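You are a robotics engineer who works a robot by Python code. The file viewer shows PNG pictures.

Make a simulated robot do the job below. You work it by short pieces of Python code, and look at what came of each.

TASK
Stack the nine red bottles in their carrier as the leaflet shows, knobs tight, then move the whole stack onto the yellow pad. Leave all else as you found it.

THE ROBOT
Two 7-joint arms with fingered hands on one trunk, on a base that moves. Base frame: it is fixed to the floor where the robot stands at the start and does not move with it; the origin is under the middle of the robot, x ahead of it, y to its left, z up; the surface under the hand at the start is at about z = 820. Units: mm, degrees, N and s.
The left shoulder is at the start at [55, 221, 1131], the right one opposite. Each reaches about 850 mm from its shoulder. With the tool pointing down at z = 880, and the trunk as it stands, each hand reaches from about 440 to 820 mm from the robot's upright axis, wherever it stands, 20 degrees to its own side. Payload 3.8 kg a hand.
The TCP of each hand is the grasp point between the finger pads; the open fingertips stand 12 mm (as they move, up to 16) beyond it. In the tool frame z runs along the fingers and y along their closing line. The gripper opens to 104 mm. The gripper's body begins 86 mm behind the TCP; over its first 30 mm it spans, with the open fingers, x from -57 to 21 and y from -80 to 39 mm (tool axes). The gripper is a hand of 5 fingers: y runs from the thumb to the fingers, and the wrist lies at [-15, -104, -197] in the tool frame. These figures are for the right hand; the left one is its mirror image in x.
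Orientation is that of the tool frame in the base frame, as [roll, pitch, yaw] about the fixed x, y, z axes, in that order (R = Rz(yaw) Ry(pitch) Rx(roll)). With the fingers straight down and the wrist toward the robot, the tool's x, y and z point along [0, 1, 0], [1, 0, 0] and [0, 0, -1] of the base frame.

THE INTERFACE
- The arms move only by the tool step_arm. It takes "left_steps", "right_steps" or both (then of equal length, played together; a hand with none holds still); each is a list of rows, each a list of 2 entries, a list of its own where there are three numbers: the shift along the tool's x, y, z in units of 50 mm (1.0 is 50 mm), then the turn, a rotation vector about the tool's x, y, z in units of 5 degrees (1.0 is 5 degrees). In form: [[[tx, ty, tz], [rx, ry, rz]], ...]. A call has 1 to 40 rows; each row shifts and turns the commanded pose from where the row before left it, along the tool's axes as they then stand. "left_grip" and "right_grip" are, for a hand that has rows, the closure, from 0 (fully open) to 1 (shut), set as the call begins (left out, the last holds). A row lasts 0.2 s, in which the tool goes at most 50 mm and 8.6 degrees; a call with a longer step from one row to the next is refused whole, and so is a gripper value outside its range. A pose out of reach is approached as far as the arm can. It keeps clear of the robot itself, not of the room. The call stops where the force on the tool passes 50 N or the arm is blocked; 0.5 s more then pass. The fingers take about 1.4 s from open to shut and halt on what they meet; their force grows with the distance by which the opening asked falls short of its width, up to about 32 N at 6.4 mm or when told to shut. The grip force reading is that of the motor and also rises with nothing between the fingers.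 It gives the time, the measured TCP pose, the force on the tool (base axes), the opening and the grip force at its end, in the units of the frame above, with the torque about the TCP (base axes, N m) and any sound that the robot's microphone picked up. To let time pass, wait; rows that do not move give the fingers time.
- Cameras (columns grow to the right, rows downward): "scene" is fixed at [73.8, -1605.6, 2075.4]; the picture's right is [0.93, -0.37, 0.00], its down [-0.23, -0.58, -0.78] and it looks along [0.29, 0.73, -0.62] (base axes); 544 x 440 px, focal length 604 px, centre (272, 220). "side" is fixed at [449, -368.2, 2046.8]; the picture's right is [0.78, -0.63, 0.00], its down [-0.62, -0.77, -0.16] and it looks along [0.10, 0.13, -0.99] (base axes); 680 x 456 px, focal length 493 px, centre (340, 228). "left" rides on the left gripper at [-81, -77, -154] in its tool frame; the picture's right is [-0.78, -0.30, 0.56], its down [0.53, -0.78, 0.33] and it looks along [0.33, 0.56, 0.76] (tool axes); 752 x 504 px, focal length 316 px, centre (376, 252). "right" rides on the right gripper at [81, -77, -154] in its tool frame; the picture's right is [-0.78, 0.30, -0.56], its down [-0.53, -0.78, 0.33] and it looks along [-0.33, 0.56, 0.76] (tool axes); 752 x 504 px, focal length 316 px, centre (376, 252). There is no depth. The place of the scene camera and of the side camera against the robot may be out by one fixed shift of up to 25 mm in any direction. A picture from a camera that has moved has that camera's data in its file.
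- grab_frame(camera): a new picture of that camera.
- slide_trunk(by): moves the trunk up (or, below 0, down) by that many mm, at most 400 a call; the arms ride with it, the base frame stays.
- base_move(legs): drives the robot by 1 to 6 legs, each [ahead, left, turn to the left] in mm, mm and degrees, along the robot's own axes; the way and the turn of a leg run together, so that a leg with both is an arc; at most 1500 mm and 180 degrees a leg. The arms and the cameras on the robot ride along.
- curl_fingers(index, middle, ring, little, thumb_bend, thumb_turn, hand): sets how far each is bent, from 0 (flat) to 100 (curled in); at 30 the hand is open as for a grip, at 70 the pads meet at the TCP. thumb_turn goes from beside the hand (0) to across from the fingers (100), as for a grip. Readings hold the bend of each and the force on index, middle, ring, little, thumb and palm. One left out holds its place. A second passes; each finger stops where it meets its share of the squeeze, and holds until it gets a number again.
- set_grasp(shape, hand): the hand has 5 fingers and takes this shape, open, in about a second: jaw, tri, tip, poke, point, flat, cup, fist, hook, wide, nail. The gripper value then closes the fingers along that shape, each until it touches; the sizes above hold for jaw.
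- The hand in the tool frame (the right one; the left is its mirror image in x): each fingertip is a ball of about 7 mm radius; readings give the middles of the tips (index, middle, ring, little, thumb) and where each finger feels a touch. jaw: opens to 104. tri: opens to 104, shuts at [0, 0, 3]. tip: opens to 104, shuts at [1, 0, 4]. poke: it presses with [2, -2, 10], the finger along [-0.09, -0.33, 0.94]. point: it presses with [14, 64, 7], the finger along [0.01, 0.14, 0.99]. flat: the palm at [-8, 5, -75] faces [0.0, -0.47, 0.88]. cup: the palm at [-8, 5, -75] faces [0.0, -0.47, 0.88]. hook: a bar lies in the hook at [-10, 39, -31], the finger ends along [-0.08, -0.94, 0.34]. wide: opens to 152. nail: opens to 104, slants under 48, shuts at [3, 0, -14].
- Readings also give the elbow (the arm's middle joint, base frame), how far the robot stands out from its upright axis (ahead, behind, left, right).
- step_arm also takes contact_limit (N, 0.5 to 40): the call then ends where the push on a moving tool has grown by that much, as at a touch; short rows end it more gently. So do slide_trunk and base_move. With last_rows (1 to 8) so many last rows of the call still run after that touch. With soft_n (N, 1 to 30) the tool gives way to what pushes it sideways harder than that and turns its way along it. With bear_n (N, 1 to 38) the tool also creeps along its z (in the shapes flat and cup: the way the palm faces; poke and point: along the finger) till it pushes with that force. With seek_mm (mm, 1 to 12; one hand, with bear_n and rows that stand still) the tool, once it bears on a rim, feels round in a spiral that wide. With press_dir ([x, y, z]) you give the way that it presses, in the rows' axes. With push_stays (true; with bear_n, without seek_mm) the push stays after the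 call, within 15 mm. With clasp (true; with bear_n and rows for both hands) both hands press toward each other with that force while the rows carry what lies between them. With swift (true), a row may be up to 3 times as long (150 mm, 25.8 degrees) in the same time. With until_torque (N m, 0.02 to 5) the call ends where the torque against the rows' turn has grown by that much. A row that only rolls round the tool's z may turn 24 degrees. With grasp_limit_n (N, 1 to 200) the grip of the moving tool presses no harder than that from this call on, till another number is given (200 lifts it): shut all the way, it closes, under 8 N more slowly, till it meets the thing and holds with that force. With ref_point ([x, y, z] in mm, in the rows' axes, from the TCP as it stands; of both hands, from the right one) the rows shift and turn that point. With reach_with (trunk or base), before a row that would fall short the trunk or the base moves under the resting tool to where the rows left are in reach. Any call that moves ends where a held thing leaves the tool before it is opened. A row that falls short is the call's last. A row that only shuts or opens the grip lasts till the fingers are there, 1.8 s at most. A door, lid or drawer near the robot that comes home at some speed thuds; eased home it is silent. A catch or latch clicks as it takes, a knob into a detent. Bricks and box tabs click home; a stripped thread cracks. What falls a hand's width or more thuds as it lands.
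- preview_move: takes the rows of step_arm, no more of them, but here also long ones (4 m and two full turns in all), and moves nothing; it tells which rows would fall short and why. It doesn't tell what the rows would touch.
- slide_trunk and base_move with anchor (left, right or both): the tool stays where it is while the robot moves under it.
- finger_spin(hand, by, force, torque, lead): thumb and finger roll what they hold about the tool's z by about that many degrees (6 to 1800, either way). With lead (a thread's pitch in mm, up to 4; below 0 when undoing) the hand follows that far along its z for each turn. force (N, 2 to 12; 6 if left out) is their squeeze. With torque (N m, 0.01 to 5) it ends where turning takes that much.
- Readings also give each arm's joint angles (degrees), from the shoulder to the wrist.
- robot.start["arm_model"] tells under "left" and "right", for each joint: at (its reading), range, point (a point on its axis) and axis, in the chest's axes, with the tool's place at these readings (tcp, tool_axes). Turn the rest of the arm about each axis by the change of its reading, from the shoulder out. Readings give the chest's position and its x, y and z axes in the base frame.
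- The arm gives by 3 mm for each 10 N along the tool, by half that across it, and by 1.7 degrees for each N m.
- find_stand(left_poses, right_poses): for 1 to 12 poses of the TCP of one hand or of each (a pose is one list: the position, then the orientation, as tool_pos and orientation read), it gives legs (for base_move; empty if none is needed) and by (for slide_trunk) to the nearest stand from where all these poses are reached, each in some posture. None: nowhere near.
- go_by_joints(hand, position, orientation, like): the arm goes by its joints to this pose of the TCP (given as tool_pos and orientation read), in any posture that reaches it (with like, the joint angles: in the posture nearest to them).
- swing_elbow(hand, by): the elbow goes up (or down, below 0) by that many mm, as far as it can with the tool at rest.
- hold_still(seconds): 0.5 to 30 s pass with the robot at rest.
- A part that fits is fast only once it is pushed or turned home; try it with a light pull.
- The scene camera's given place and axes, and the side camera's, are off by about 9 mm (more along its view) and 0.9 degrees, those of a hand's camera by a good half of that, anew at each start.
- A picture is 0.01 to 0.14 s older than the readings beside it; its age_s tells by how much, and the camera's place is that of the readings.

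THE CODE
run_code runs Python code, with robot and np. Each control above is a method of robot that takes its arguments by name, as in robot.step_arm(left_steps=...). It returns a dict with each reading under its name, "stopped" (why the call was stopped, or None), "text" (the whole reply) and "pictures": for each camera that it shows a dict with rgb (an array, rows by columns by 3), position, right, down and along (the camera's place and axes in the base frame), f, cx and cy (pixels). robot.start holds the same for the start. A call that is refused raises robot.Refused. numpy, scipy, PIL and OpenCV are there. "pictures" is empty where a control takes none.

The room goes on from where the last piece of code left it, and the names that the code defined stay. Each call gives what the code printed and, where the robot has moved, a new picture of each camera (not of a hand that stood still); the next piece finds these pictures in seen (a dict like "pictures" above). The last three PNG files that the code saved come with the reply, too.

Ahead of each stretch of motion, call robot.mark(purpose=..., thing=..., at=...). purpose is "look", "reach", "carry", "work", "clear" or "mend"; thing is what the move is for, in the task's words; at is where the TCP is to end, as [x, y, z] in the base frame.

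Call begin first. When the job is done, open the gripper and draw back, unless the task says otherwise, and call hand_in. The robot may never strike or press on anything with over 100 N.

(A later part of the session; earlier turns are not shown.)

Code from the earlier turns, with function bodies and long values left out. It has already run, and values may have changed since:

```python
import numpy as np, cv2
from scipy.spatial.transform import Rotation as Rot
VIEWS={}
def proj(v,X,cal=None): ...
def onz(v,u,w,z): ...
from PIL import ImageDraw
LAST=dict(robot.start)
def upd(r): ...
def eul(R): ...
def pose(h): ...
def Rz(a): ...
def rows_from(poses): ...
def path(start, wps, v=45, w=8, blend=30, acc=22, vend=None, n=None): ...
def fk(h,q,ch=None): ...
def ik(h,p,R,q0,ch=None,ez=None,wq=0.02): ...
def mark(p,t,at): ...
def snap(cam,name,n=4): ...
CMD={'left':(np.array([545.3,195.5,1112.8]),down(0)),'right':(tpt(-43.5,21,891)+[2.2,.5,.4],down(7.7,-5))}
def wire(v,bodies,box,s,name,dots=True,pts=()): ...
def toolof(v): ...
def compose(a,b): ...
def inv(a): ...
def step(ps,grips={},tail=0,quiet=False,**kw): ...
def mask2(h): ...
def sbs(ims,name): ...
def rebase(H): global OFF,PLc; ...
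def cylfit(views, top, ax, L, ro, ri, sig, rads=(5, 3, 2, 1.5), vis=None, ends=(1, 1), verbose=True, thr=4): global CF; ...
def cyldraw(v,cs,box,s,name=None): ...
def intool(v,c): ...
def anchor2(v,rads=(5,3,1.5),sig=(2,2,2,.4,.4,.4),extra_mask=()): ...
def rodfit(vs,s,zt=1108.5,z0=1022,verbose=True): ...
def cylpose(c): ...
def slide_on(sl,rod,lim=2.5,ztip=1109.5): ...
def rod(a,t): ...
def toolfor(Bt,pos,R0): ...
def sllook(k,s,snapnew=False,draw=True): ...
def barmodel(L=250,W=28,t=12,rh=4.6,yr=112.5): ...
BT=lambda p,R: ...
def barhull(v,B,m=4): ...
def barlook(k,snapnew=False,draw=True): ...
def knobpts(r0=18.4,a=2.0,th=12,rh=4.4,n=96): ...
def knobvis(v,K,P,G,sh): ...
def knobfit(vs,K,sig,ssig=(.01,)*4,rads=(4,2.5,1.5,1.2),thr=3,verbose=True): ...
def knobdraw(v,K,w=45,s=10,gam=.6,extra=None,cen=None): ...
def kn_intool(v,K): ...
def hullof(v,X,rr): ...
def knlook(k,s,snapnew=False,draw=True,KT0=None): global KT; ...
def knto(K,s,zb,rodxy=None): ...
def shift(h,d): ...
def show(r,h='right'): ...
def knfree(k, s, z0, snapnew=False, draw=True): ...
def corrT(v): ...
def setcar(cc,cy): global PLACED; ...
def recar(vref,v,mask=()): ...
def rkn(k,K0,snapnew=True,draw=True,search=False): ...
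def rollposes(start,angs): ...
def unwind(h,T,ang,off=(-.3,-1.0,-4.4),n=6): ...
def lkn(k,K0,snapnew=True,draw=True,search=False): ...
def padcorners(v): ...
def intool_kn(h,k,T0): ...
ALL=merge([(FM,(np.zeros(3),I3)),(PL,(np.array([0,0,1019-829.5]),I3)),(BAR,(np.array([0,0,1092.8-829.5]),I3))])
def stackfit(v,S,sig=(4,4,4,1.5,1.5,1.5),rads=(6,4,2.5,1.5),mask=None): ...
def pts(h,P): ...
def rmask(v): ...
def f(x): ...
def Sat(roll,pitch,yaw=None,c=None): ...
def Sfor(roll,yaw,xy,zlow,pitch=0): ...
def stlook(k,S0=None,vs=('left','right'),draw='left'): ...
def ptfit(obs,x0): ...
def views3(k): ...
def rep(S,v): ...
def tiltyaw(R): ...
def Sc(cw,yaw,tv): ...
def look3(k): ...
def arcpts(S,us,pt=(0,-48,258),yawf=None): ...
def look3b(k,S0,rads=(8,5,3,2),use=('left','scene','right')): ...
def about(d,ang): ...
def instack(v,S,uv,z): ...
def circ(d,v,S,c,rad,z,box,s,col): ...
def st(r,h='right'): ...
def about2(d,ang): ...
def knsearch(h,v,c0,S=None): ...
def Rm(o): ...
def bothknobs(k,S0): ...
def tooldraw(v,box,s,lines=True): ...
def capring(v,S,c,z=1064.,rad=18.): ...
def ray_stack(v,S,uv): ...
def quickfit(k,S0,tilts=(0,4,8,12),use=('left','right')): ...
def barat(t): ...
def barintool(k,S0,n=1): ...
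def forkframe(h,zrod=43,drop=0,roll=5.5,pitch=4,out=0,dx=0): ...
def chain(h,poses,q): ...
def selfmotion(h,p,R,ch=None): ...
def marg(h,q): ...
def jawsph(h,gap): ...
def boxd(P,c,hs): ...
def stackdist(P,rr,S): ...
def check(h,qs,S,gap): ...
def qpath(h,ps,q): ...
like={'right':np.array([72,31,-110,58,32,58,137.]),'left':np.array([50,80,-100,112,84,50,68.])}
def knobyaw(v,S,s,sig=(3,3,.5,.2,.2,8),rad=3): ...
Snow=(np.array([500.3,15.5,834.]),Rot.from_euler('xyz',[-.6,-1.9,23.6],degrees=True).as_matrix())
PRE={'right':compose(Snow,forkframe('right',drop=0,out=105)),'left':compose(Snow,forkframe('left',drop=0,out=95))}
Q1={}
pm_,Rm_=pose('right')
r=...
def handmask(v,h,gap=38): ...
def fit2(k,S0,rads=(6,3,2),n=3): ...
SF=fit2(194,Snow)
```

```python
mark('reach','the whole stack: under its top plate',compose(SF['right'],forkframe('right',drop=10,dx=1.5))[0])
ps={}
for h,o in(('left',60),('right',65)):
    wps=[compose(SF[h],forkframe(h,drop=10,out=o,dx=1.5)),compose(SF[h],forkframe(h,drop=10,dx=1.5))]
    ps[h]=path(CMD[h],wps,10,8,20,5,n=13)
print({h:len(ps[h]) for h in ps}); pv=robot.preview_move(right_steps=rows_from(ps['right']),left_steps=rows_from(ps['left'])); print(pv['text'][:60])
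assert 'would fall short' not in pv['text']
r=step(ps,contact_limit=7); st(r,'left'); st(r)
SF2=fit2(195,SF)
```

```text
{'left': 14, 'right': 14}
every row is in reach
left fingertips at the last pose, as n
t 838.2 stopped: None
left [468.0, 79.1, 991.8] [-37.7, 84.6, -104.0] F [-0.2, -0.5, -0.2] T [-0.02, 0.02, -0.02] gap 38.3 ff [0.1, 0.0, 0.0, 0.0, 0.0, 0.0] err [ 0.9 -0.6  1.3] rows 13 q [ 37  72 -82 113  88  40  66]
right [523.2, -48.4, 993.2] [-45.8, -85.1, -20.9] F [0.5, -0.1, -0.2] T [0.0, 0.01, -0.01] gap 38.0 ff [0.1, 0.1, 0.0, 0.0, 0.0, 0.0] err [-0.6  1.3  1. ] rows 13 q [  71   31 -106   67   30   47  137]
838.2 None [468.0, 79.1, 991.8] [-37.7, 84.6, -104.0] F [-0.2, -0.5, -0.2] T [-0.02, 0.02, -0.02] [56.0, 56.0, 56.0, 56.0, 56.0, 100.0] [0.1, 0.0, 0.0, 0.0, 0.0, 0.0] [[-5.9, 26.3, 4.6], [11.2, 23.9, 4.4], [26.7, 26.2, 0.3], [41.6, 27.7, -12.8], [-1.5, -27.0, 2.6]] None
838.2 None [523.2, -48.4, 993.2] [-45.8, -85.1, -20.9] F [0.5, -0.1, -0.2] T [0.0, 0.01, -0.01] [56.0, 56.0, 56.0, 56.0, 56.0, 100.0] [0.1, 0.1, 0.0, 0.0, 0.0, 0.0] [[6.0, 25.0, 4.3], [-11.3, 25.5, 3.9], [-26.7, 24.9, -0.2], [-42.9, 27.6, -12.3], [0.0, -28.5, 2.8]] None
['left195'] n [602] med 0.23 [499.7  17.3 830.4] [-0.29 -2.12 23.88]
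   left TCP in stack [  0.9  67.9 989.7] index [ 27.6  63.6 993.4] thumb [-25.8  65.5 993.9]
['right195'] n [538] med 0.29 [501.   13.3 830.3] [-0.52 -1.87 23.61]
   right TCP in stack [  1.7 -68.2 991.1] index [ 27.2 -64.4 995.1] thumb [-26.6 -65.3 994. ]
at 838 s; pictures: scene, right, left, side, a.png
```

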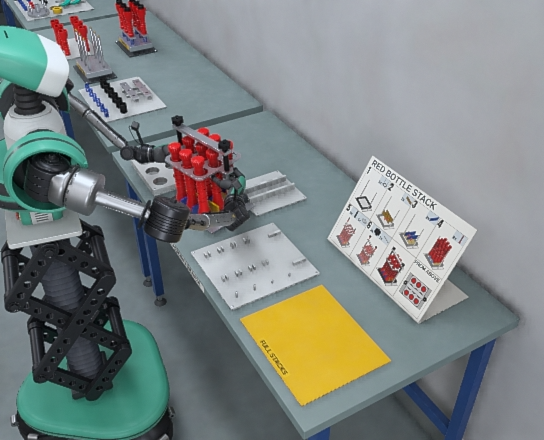

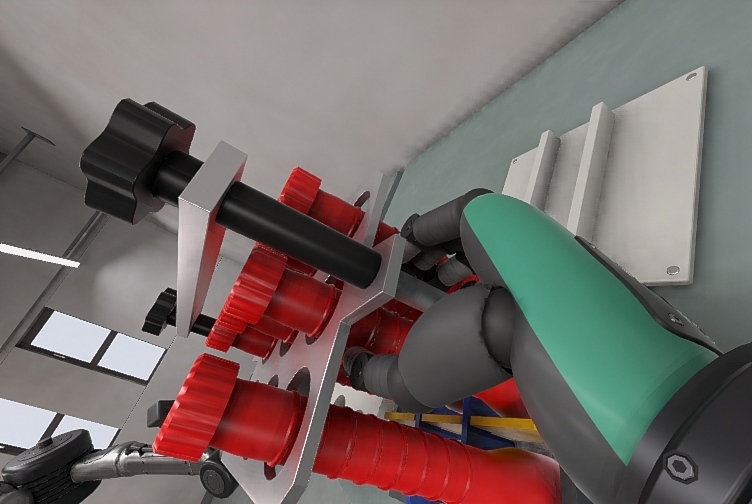

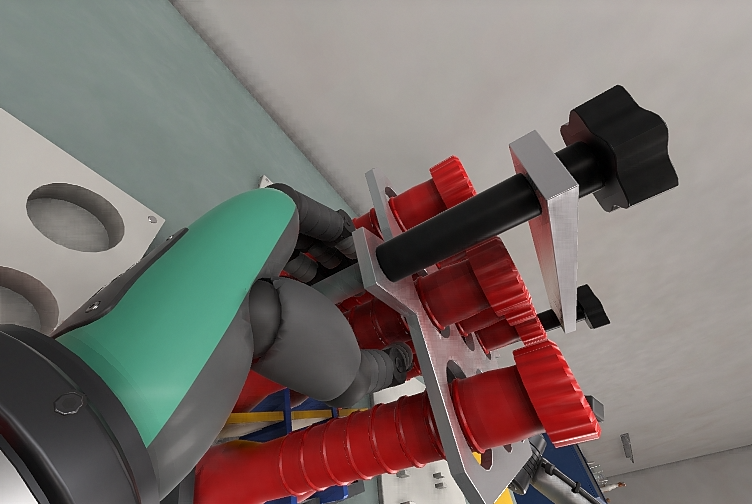

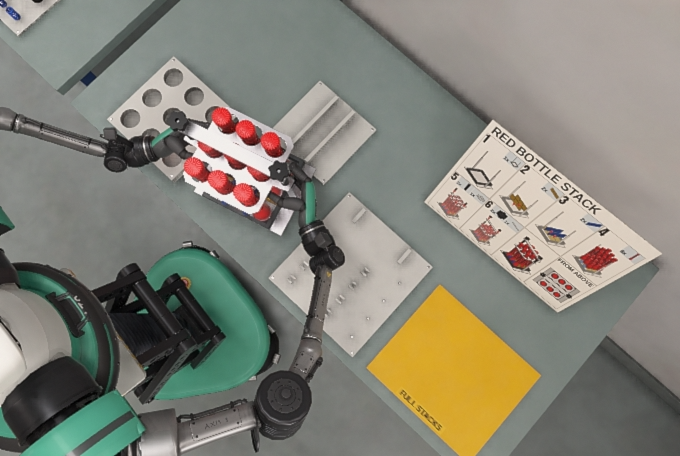

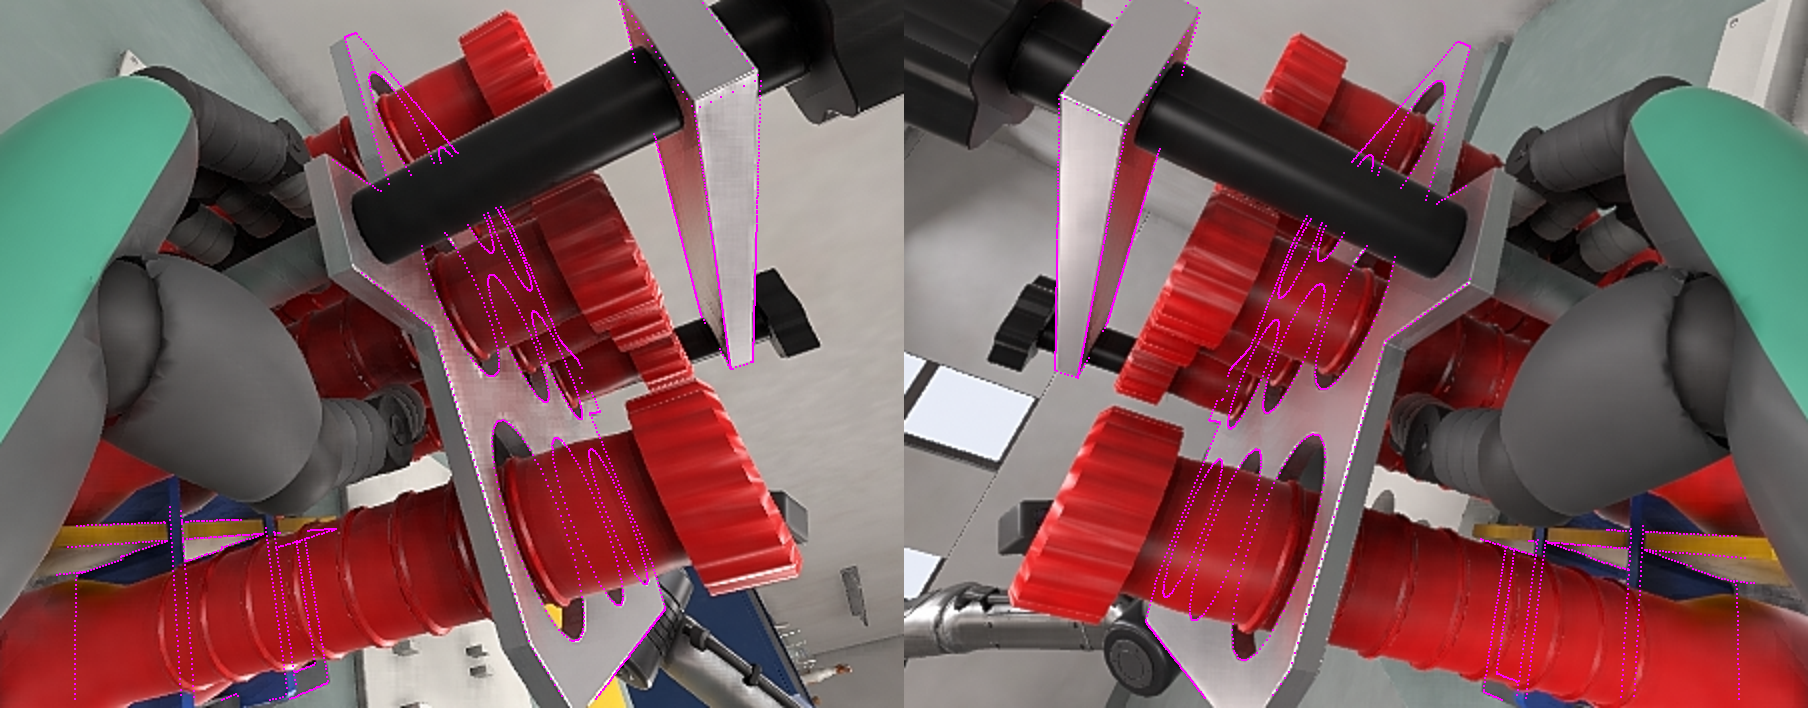

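```python
Smid=((SF2['left'][0]+SF2['right'][0])/2,Rot.from_matrix([SF2['left'][1],SF2['right'][1]]).mean().as_matrix())
V0=(Smid[0]-Smid[1]@[0,0,10],Smid[1]); FOFF={h:compose(inv(V0),CMD[h]) for h in CMD}
def vstep(wps,v,w,acc,blend=20,n=None,pv=True,**kw):
    global VC
    P_=path(VC,wps,v,w,blend,acc,n=n); ps={h:[compose(p,FOFF[h]) for p in P_] for h in FOFF}
    if pv:
        t=robot.preview_move(right_steps=rows_from(ps['right']),left_steps=rows_from(ps['left']))['text']; assert 'would fall short' not in t,t[:400]
    r=step(ps,**kw); VC=P_[-1] if r['stopped'] is None else compose(CMD['right'],inv(FOFF['right'])); return r
VC=V0
mark('carry','the whole stack',[585,-722,990])
top=np.array([0,0,184.]); piv=Smid[0]+Smid[1]@top
def Vat(d,R): return (piv+np.array(d,float)-R@top,R)
Rl=Rz(23.7)
r=vstep([Vat([0,0,2],Smid[1]),Vat([2,-2,19],Rl)],4,1,2.5,blend=4,tail=1); st(r,'left'); st(r)
G0=(VC[0]-[0,0,5],VC[1])
SF3=fit2(196,G0,rads=(9,6,3,2))
for h in SF3: rep(SF3[h],h+'196')
```

```text
t 841.1 stopped: None
left [468.3, 78.1, 1018.6] [-56.8, 83.3, -122.8] F [-0.4, 1.1, -9.1] T [-0.09, -0.07, 0.06] gap 38.3 ff [3.7, 0.1, 0.0, 0.1, 5.8, 0.1] err [ 0.   0.6 -1.3] rows 9 q [ 38  76 -80 119  95  36  63]
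right [524.5, -49.2, 1020.4] [-56.0, -83.1, -10.4] F [-0.1, -1.8, -9.8] T [0.1, 0.07, 0.04] gap 39.3 ff [4.9, 0.0, 0.0, 0.0, 4.5, 0.1] err [-0.5  2.7 -0.3] rows 9 q [  75   34 -107   73   29   44  141]
841.1 None [468.3, 78.1, 1018.6] [-56.8, 83.3, -122.8] F [-0.4, 1.1, -9.1] T [-0.09, -0.07, 0.06] [56.0, 56.0, 56.0, 56.0, 54.0, 98.0] [3.7, 0.1, 0.0, 0.1, 5.8, 0.1] [[-7.6, 24.9, 4.1], [11.2, 23.9, 4.4], [26.7, 26.2, 0.3], [41.6, 27.7, -12.8], [-4.4, -28.4, 2.1]] [[-15.6, 33.6, -14.4], None, None, None, [-8.9, -37.1, -19.3]]
841.1 None [524.5, -49.2, 1020.4] [-56.0, -83.1, -10.4] F [-0.1, -1.8, -9.8] T [0.1, 0.07, 0.04] [55.0, 56.0, 56.0, 56.0, 54.0, 98.0] [4.9, 0.0, 0.0, 0.0, 4.5, 0.1] [[8.3, 26.4, 4.2], [-11.3, 25.5, 3.9], [-26.7, 24.9, -0.2], [-42.9, 27.6, -12.3], [4.1, -28.6, 3.4]] [[15.9, 35.4, -13.5], None, None, None, [8.3, -29.3, 4.3]]
['left196'] n [536] med 0.26 [492.4  15.3 848.5] [ 0.18  0.76 24.16]
   left TCP in stack [  1.7  67.6 999.7] index [  27.2   63.8 1005.5] thumb [ -26.2   66.  1006.7]
['right196'] n [549] med 0.3 [493.6   9.4 848.5] [-0.13  1.05 23.77]
   right TCP in stack [   1.3  -68.1 1001.1] index [  28.3  -64.6 1007.6] thumb [ -26.8  -65.  1007.7]
tool in stack [  1.7  67.6 999.7] [ -53.    83.9 -143.2] up axis [0.01 0.   1.  ] tilt 0.8
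FR,NR,FL,NL [[630.0, -59.0, 841.0], [457.0, -137.0, 844.0], [528.0, 168.0, 842.0], [355.0, 90.0, 845.0]] com [494.  16. 974.]
tool in stack [   1.3  -68.1 1001.1] [-48.8 -84.  -41.5] up axis [0.02 0.01 1.  ] tilt 1.1
FR,NR,FL,NL [[631.0, -66.0, 842.0], [457.0, -143.0, 845.0], [530.0, 162.0, 841.0], [356.0, 85.0, 844.0]] com [496.  11. 974.]
at 841 s; pictures: scene, right, left, side, a.png
```

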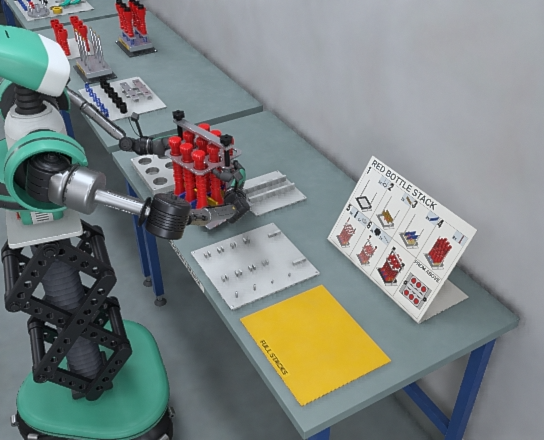

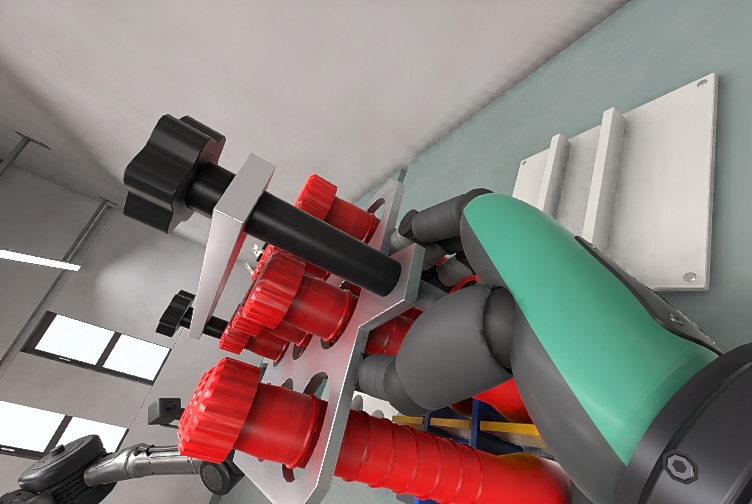

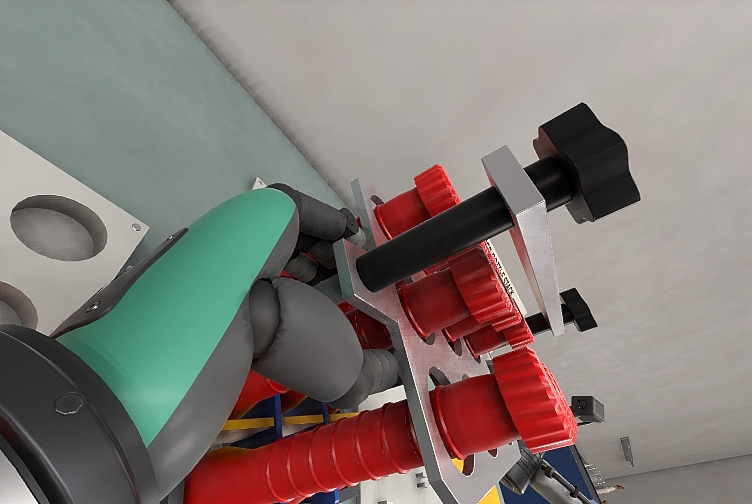

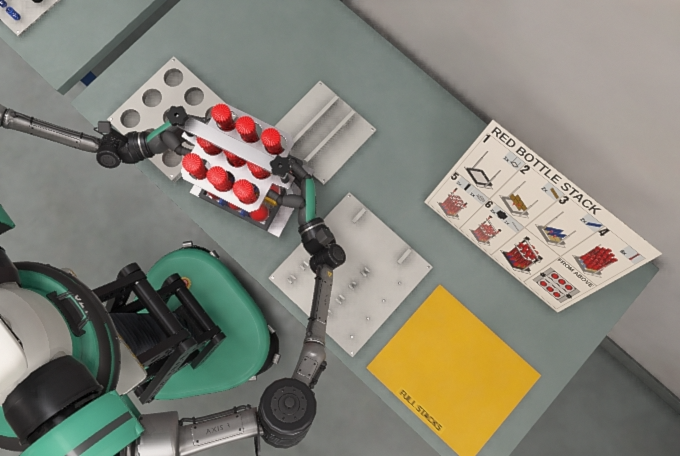

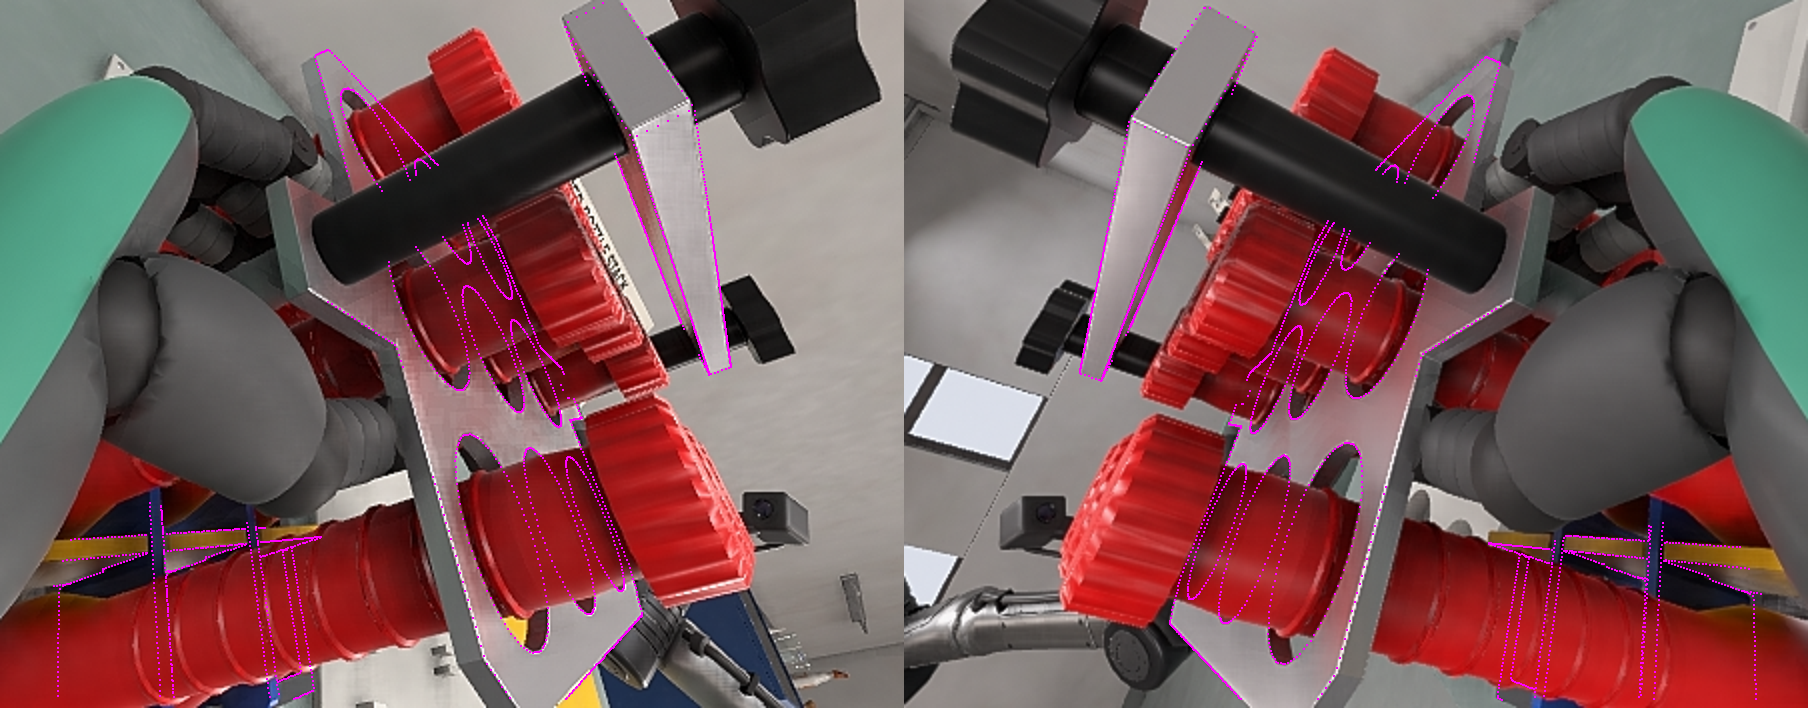

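```python
def meanS(SF): return ((SF['left'][0]+SF['right'][0])/2,Rot.from_matrix([SF['left'][1],SF['right'][1]]).mean().as_matrix())
Sa=meanS(SF3); AV=compose(inv(Sa),VC)   # V = stack * AV
w1=(Sa[0]+[0,-3,26],Sa[1]); Sc_=(np.array([548,-88,886.]),Rz(7.6))
wps=[compose(w1,AV),compose(Sc_,AV)]
P_=path(VC,wps,11,1.8,18,3)
for h in FOFF:
    qq=qpath(h,[compose(p,FOFF[h]) for p in P_],np.array(LAST[h+'_joint angles'])); print(h,len(P_),qq[len(qq)//2].round(0),qq[-1].round(0))
r=vstep(wps,11,1.8,3,blend=18,tail=1); st(r,'left'); st(r)
SF4=fit2(197,Sc_,rads=(9,6,3,2))
for h in SF4: rep(SF4[h],h+'197')
print(r['robot x, y, heading'],r['stands out'])
```

```text
left 17 [ 44.  71. -77. 116.  94.  26.  65.] [ 56.  58. -83. 103.  73.  19.  89.]
right 17 [  77.   43. -105.   81.   31.   39.  140.] [  74.   52. -101.   86.   36.   35.  135.]
t 844.9 stopped: None
left [539.7, -19.2, 1057.9] [-53.0, 84.1, -135.2] F [-0.7, -1.8, -10.0] T [-0.07, -0.06, -0.01] gap 37.6 ff [4.2, 0.0, 0.0, 0.1, 5.4, 0.1] err [-0.3 -0.4  0.5] rows 16 q [ 56  58 -82 104  74  18  88]
right [558.5, -158.7, 1057.4] [-52.4, -83.9, -30.5] F [-0.3, 2.1, -9.0] T [0.06, 0.07, 0.0] gap 40.0 ff [5.2, 0.0, 0.1, 0.0, 4.1, 0.0] err [ 0.6  0.2 -0.8] rows 16 q [  75   52 -102   86   36   35  134]
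844.9 None [539.7, -19.2, 1057.9] [-53.0, 84.1, -135.2] F [-0.7, -1.8, -10.0] T [-0.07, -0.06, -0.01] [56.0, 56.0, 56.0, 56.0, 54.0, 98.0] [4.2, 0.0, 0.0, 0.1, 5.4, 0.1] [[-7.6, 24.9, 4.1], [11.2, 23.9, 4.4], [26.7, 26.2, 0.3], [41.6, 27.7, -12.8], [-4.4, -28.4, 2.1]] [[-15.9, 34.0, -14.6], None, None, None, [-10.7, -36.6, -19.5]]
844.9 None [558.5, -158.7, 1057.4] [-52.4, -83.9, -30.5] F [-0.3, 2.1, -9.0] T [0.06, 0.07, 0.0] [55.0, 56.0, 56.0, 56.0, 54.0, 98.0] [5.2, 0.0, 0.1, 0.0, 4.1, 0.0] [[8.0, 27.0, 3.9], [-11.3, 25.5, 3.9], [-26.7, 24.9, -0.2], [-42.9, 27.6, -12.3], [4.1, -28.6, 3.4]] [[15.1, 35.1, -14.3], None, None, None, [9.3, -28.6, 2.4]]
['left197'] n [522] med 0.18 [546.9 -85.3 887.1] [0.29 0.05 7.7 ]
   left TCP in stack [  1.7  68.2 999.8] index [  27.2   64.6 1005.6] thumb [ -26.2   66.4 1006.6]
['right197'] n [510] med 0.29 [547.2 -92.  886.7] [0.02 0.39 7.45]
   right TCP in stack [   1.3  -68.3 1001. ] index [  28.9  -65.1 1007.2] thumb [ -26.9  -65.1 1007.5]
tool in stack [  1.7  68.2 999.8] [ -51.4   84.1 -141.3] up axis [ 0. -0.  1.] tilt 0.3
FR,NR,FL,NL [[658.0, -196.0, 881.0], [469.0, -221.0, 881.0], [624.0, 51.0, 882.0], [436.0, 25.0, 882.0]] com [ 547.  -86. 1012.]
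tool in stack [   1.3  -68.3 1001. ] [-49.7 -84.3 -40.7] up axis [0.01 0.   1.  ] tilt 0.4
FR,NR,FL,NL [[657.0, -203.0, 880.0], [469.0, -228.0, 882.0], [625.0, 44.0, 881.0], [437.0, 19.0, 882.0]] com [ 548.  -92. 1012.]
[14.9, -85.3, 0.3] [611.0, 331.0, 525.0, 505.0]
at 845 s; pictures: scene, right, left, side, a.png
```

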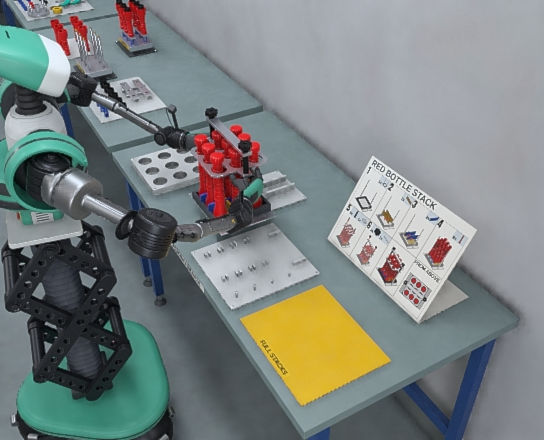

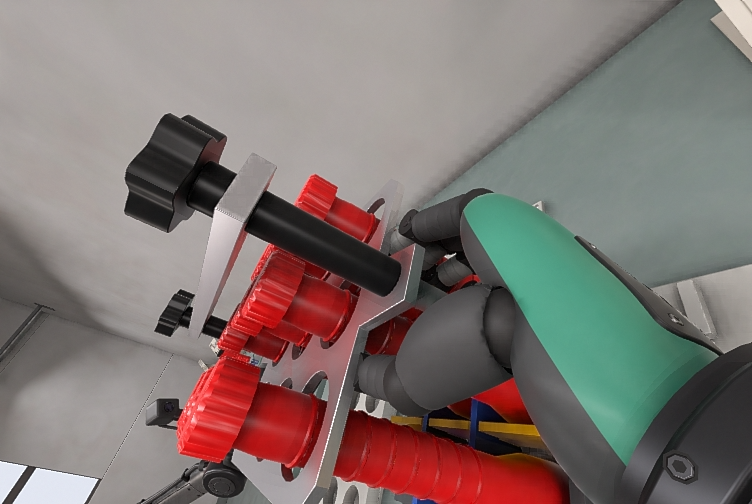

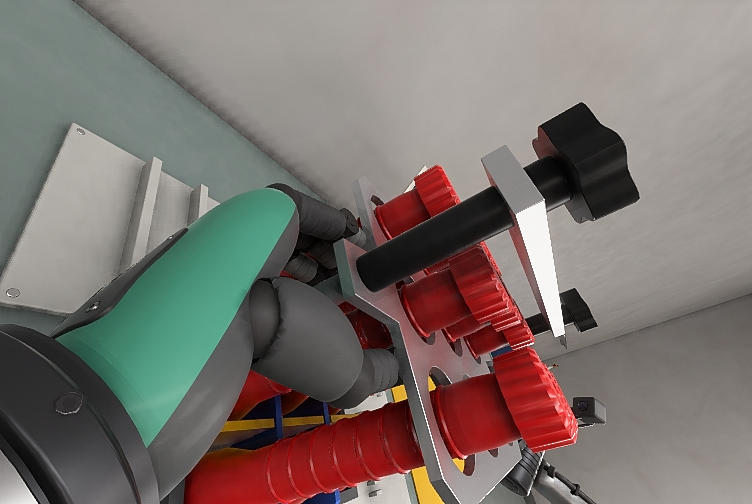

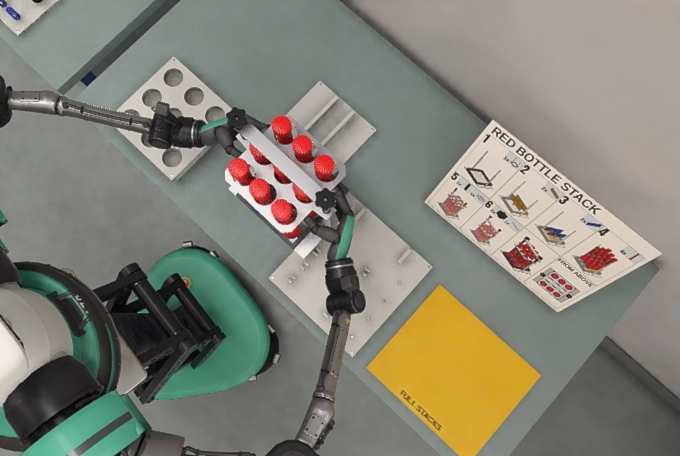

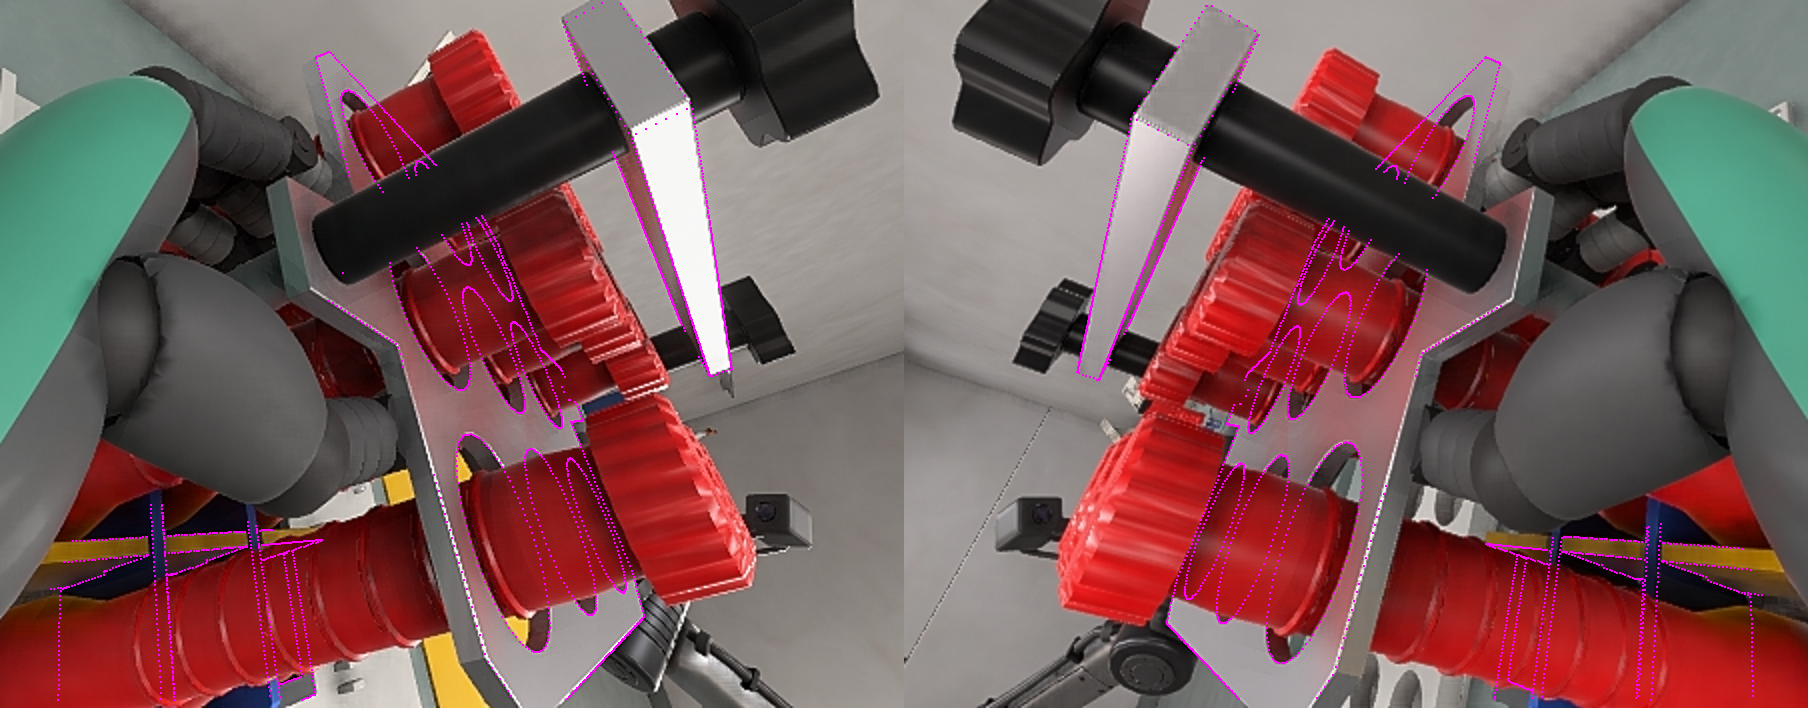

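```python
B0=np.array(r['robot x, y, heading']); T0={h:pose(h) for h in CMD}
mark('carry','the whole stack',[586,-724,1000])
r=upd(robot.base_move(legs=[[26,-566,0]],contact_limit=18)); st(r,'left'); st(r); print(r['robot x, y, heading'])
print('\n'.join(l for l in r['text'].split('\n') if not l.startswith(('clock','left','right','trunk travel','robot x','stands out','chest ','stopped'))))
B1=np.array(r['robot x, y, heading']); AB=compose((np.array([B1[0],B1[1],0]),Rz(B1[2])),inv((np.array([B0[0],B0[1],0]),Rz(B0[2]))))
for h in CMD: CMD[h]=compose(AB,CMD[h]); print(h,'err',(pose(h)[0]-CMD[h][0]).round(1))
VC=compose(AB,VC)
SF5=fit2(198,{h:compose(compose(pose(h),inv(T0[h])),SF4[h]) for h in SF4},rads=(9,6,3,2))
for h in SF5: rep(SF5[h],h+'198')
```

```text
865.0 None [566.9, -596.6, 1057.0] [-53.0, 84.0, -134.7] F [-0.3, -1.6, -8.5] T [-0.04, -0.09, -0.02] [57.0, 56.0, 56.0, 56.0, 54.0, 98.0] [4.0, 0.0, 0.1, 0.1, 5.6, 0.0] [[-8.1, 24.5, 3.9], [11.2, 23.9, 4.4], [26.7, 26.2, 0.3], [41.6, 27.7, -12.8], [-4.4, -28.4, 2.1]] [[-16.3, 34.4, -15.1], None, None, None, [-10.8, -36.9, -18.9]]
865.0 None [585.1, -735.7, 1056.9] [-50.7, -83.9, -31.6] F [-0.1, -0.5, -9.1] T [0.08, 0.03, 0.03] [55.0, 56.0, 56.0, 56.0, 54.0, 98.0] [4.9, 0.1, 0.0, 0.0, 4.4, 0.0] [[8.0, 27.0, 3.9], [-11.3, 25.5, 3.9], [-26.7, 24.9, -0.2], [-42.9, 27.6, -12.3], [4.1, -28.6, 3.4]] [[14.8, 36.9, -14.1], None, None, None, [9.2, -29.1, 3.0]]
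[42.3, -665.9, 0.4]

left err [-0.3  1.9 -0.4]
right err [-0.3  2.9 -1.3]
['left198'] n [483] med 0.19 [ 574.3 -662.3  885.5] [0.19 0.37 8.01]
   left TCP in stack [  1.9  68.2 999.9] index [  27.    64.8 1006.3] thumb [ -26.1   66.3 1006.6]
['right198'] n [521] med 0.28 [ 574.7 -668.1  887.4] [0.02 0.59 7.72]
   right TCP in stack [   1.2  -68.5 1001. ] index [  28.7  -65.2 1007.3] thumb [ -27.   -65.3 1007.4]
tool in stack [  1.9  68.2 999.9] [ -50.4   84.2 -140.2] up axis [ 0.01 -0.    1.  ] tilt 0.4
FR,NR,FL,NL [[686.0, -772.0, 879.0], [497.0, -799.0, 880.0], [651.0, -526.0, 880.0], [463.0, -552.0, 881.0]] com [ 575. -663. 1010.]
tool in stack [   1.2  -68.5 1001. ] [-48.1 -84.4 -42.1] up axis [0.01 0.   1.  ] tilt 0.6
FR,NR,FL,NL [[686.0, -779.0, 881.0], [497.0, -804.0, 883.0], [652.0, -532.0, 881.0], [464.0, -558.0, 883.0]] com [ 576. -668. 1012.]
at 865 s; pictures: scene, right, left, side, a.png
```

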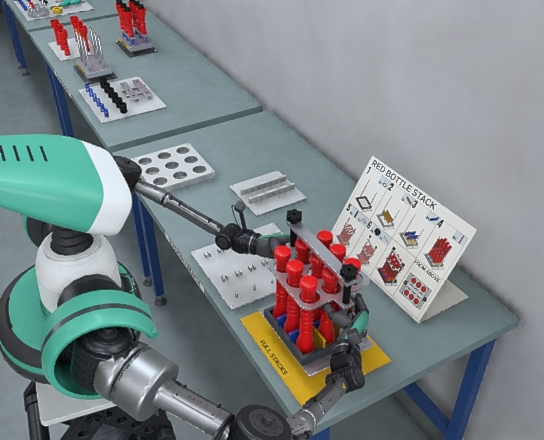

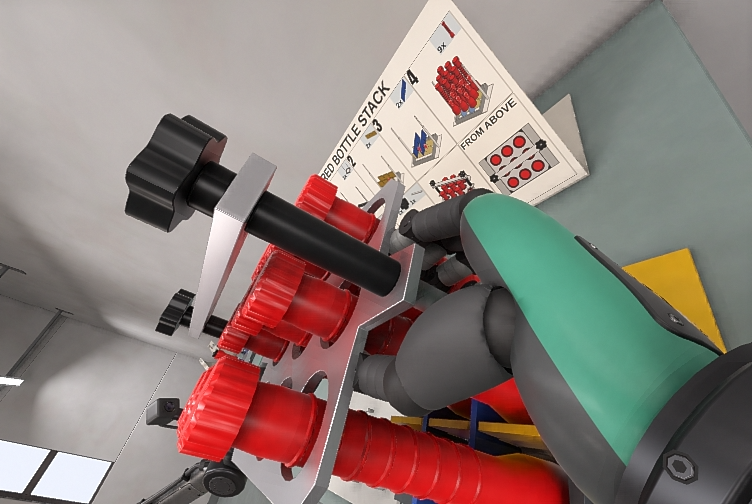

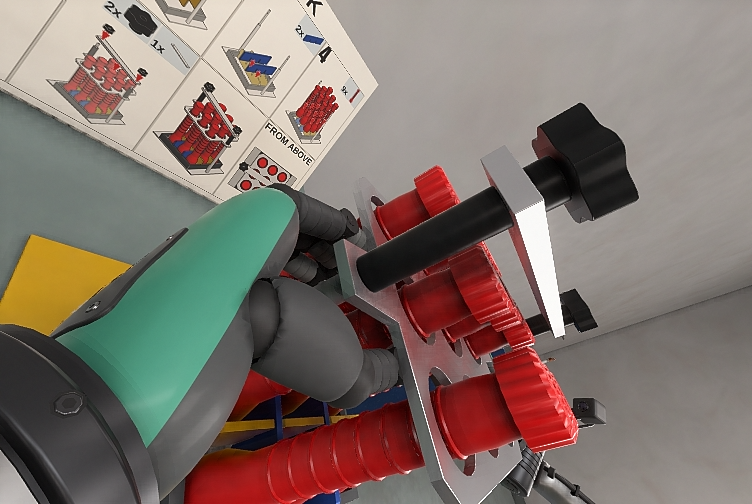

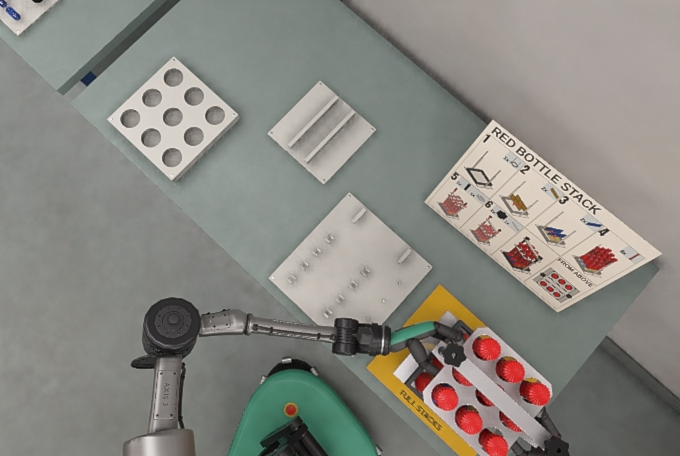

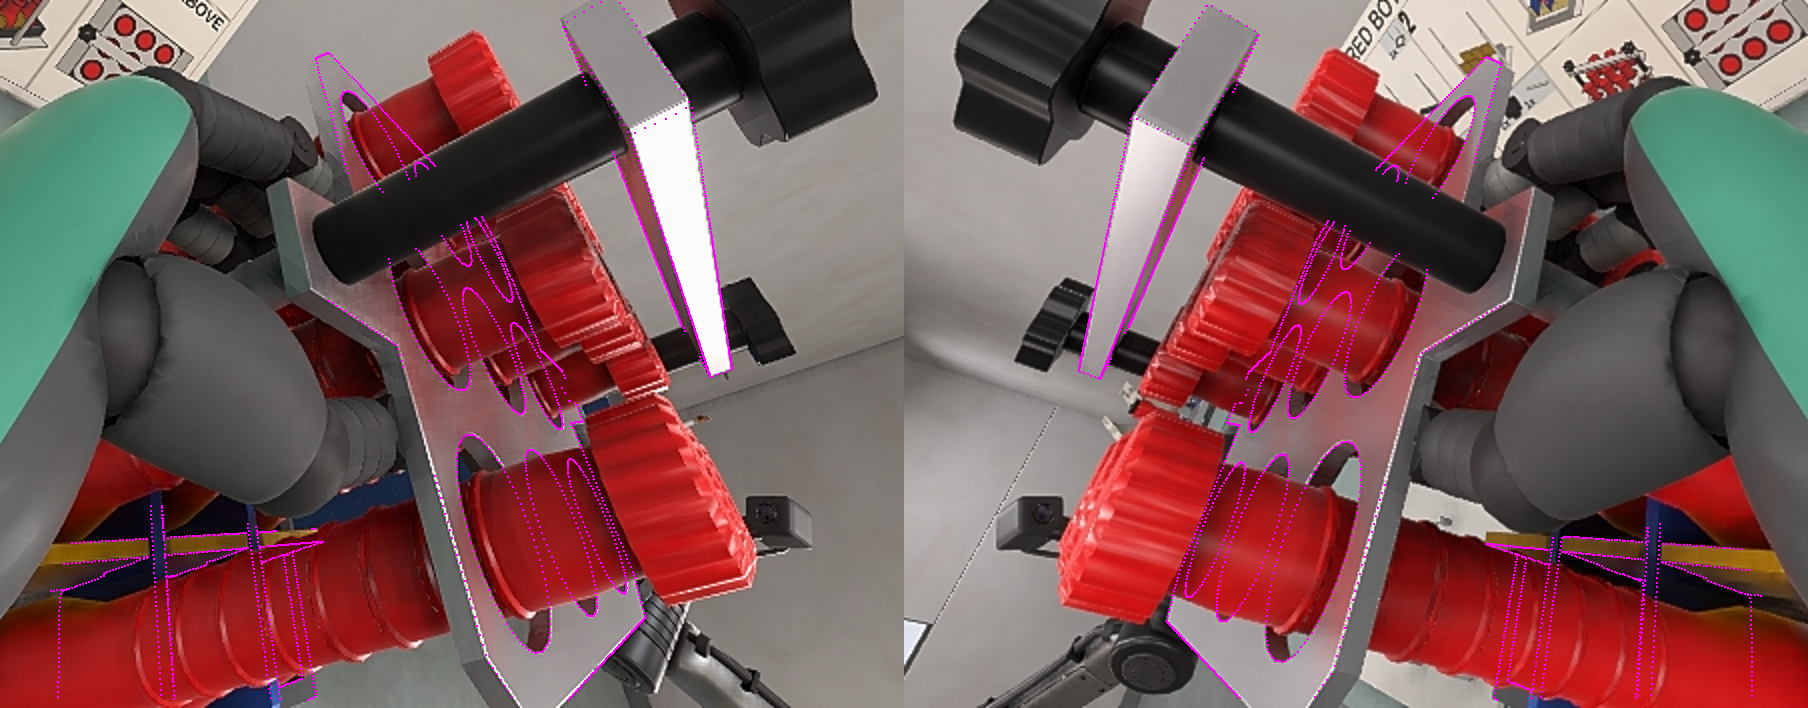

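```python
print('FL',np.round(onz('left198',32,235,823),1),'FR',np.round(onz('right198',691,248,823),1),'expected (688.5,-478.6) (730.9,-794.8)')
snap('scene','scene198',3); snap('side','side198',3); VIEWS['scene198']['mask']=[]; VIEWS['side198']['mask']=[]
S5=meanS(SF5); Ssc=stackfit(['scene198'],S5,rads=(5,3,2),sig=(6,6,1,.3,.3,1)); Ssd=stackfit(['side198'],S5,rads=(5,3,2),sig=(6,6,1,.3,.3,1))
PADC=np.array([[576.4,-654.6,824]])+np.array([[a*134.5,b*159.5,0] for a,b in((1,1),(1,-1),(-1,-1),(-1,1))])@Rz(7.65).T
def padwire(v,S,box,s):
    im=wire(v,[(ALL,S)],box,s,'c.png'); d=ImageDraw.Draw(im)
    for u,w in proj(v,PADC): d.ellipse([(u-box[0])*s-4,(w-box[1])*s-4,(u-box[0])*s+4,(w-box[1])*s+4],outline=(0,255,255),width=2)
    return im
sbs([padwire('scene198',Ssc,(220,190,420,420),4),padwire('side198',Ssd,(350,270,590,456),4)],'a.png');
```

```text
FL [ 689.8 -474.5  823. ] FR [ 734.1 -797.8  823. ] expected (688.5,-478.6) (730.9,-794.8)
['scene198'] n [788] med 0.35 [ 567.5 -674.9  899.2] [0.14 0.3  7.53]
['side198'] n [824] med 0.25 [ 572.4 -664.7  889.1] [0.   0.41 7.56]
at 865 s; pictures: c.png, a.png
```

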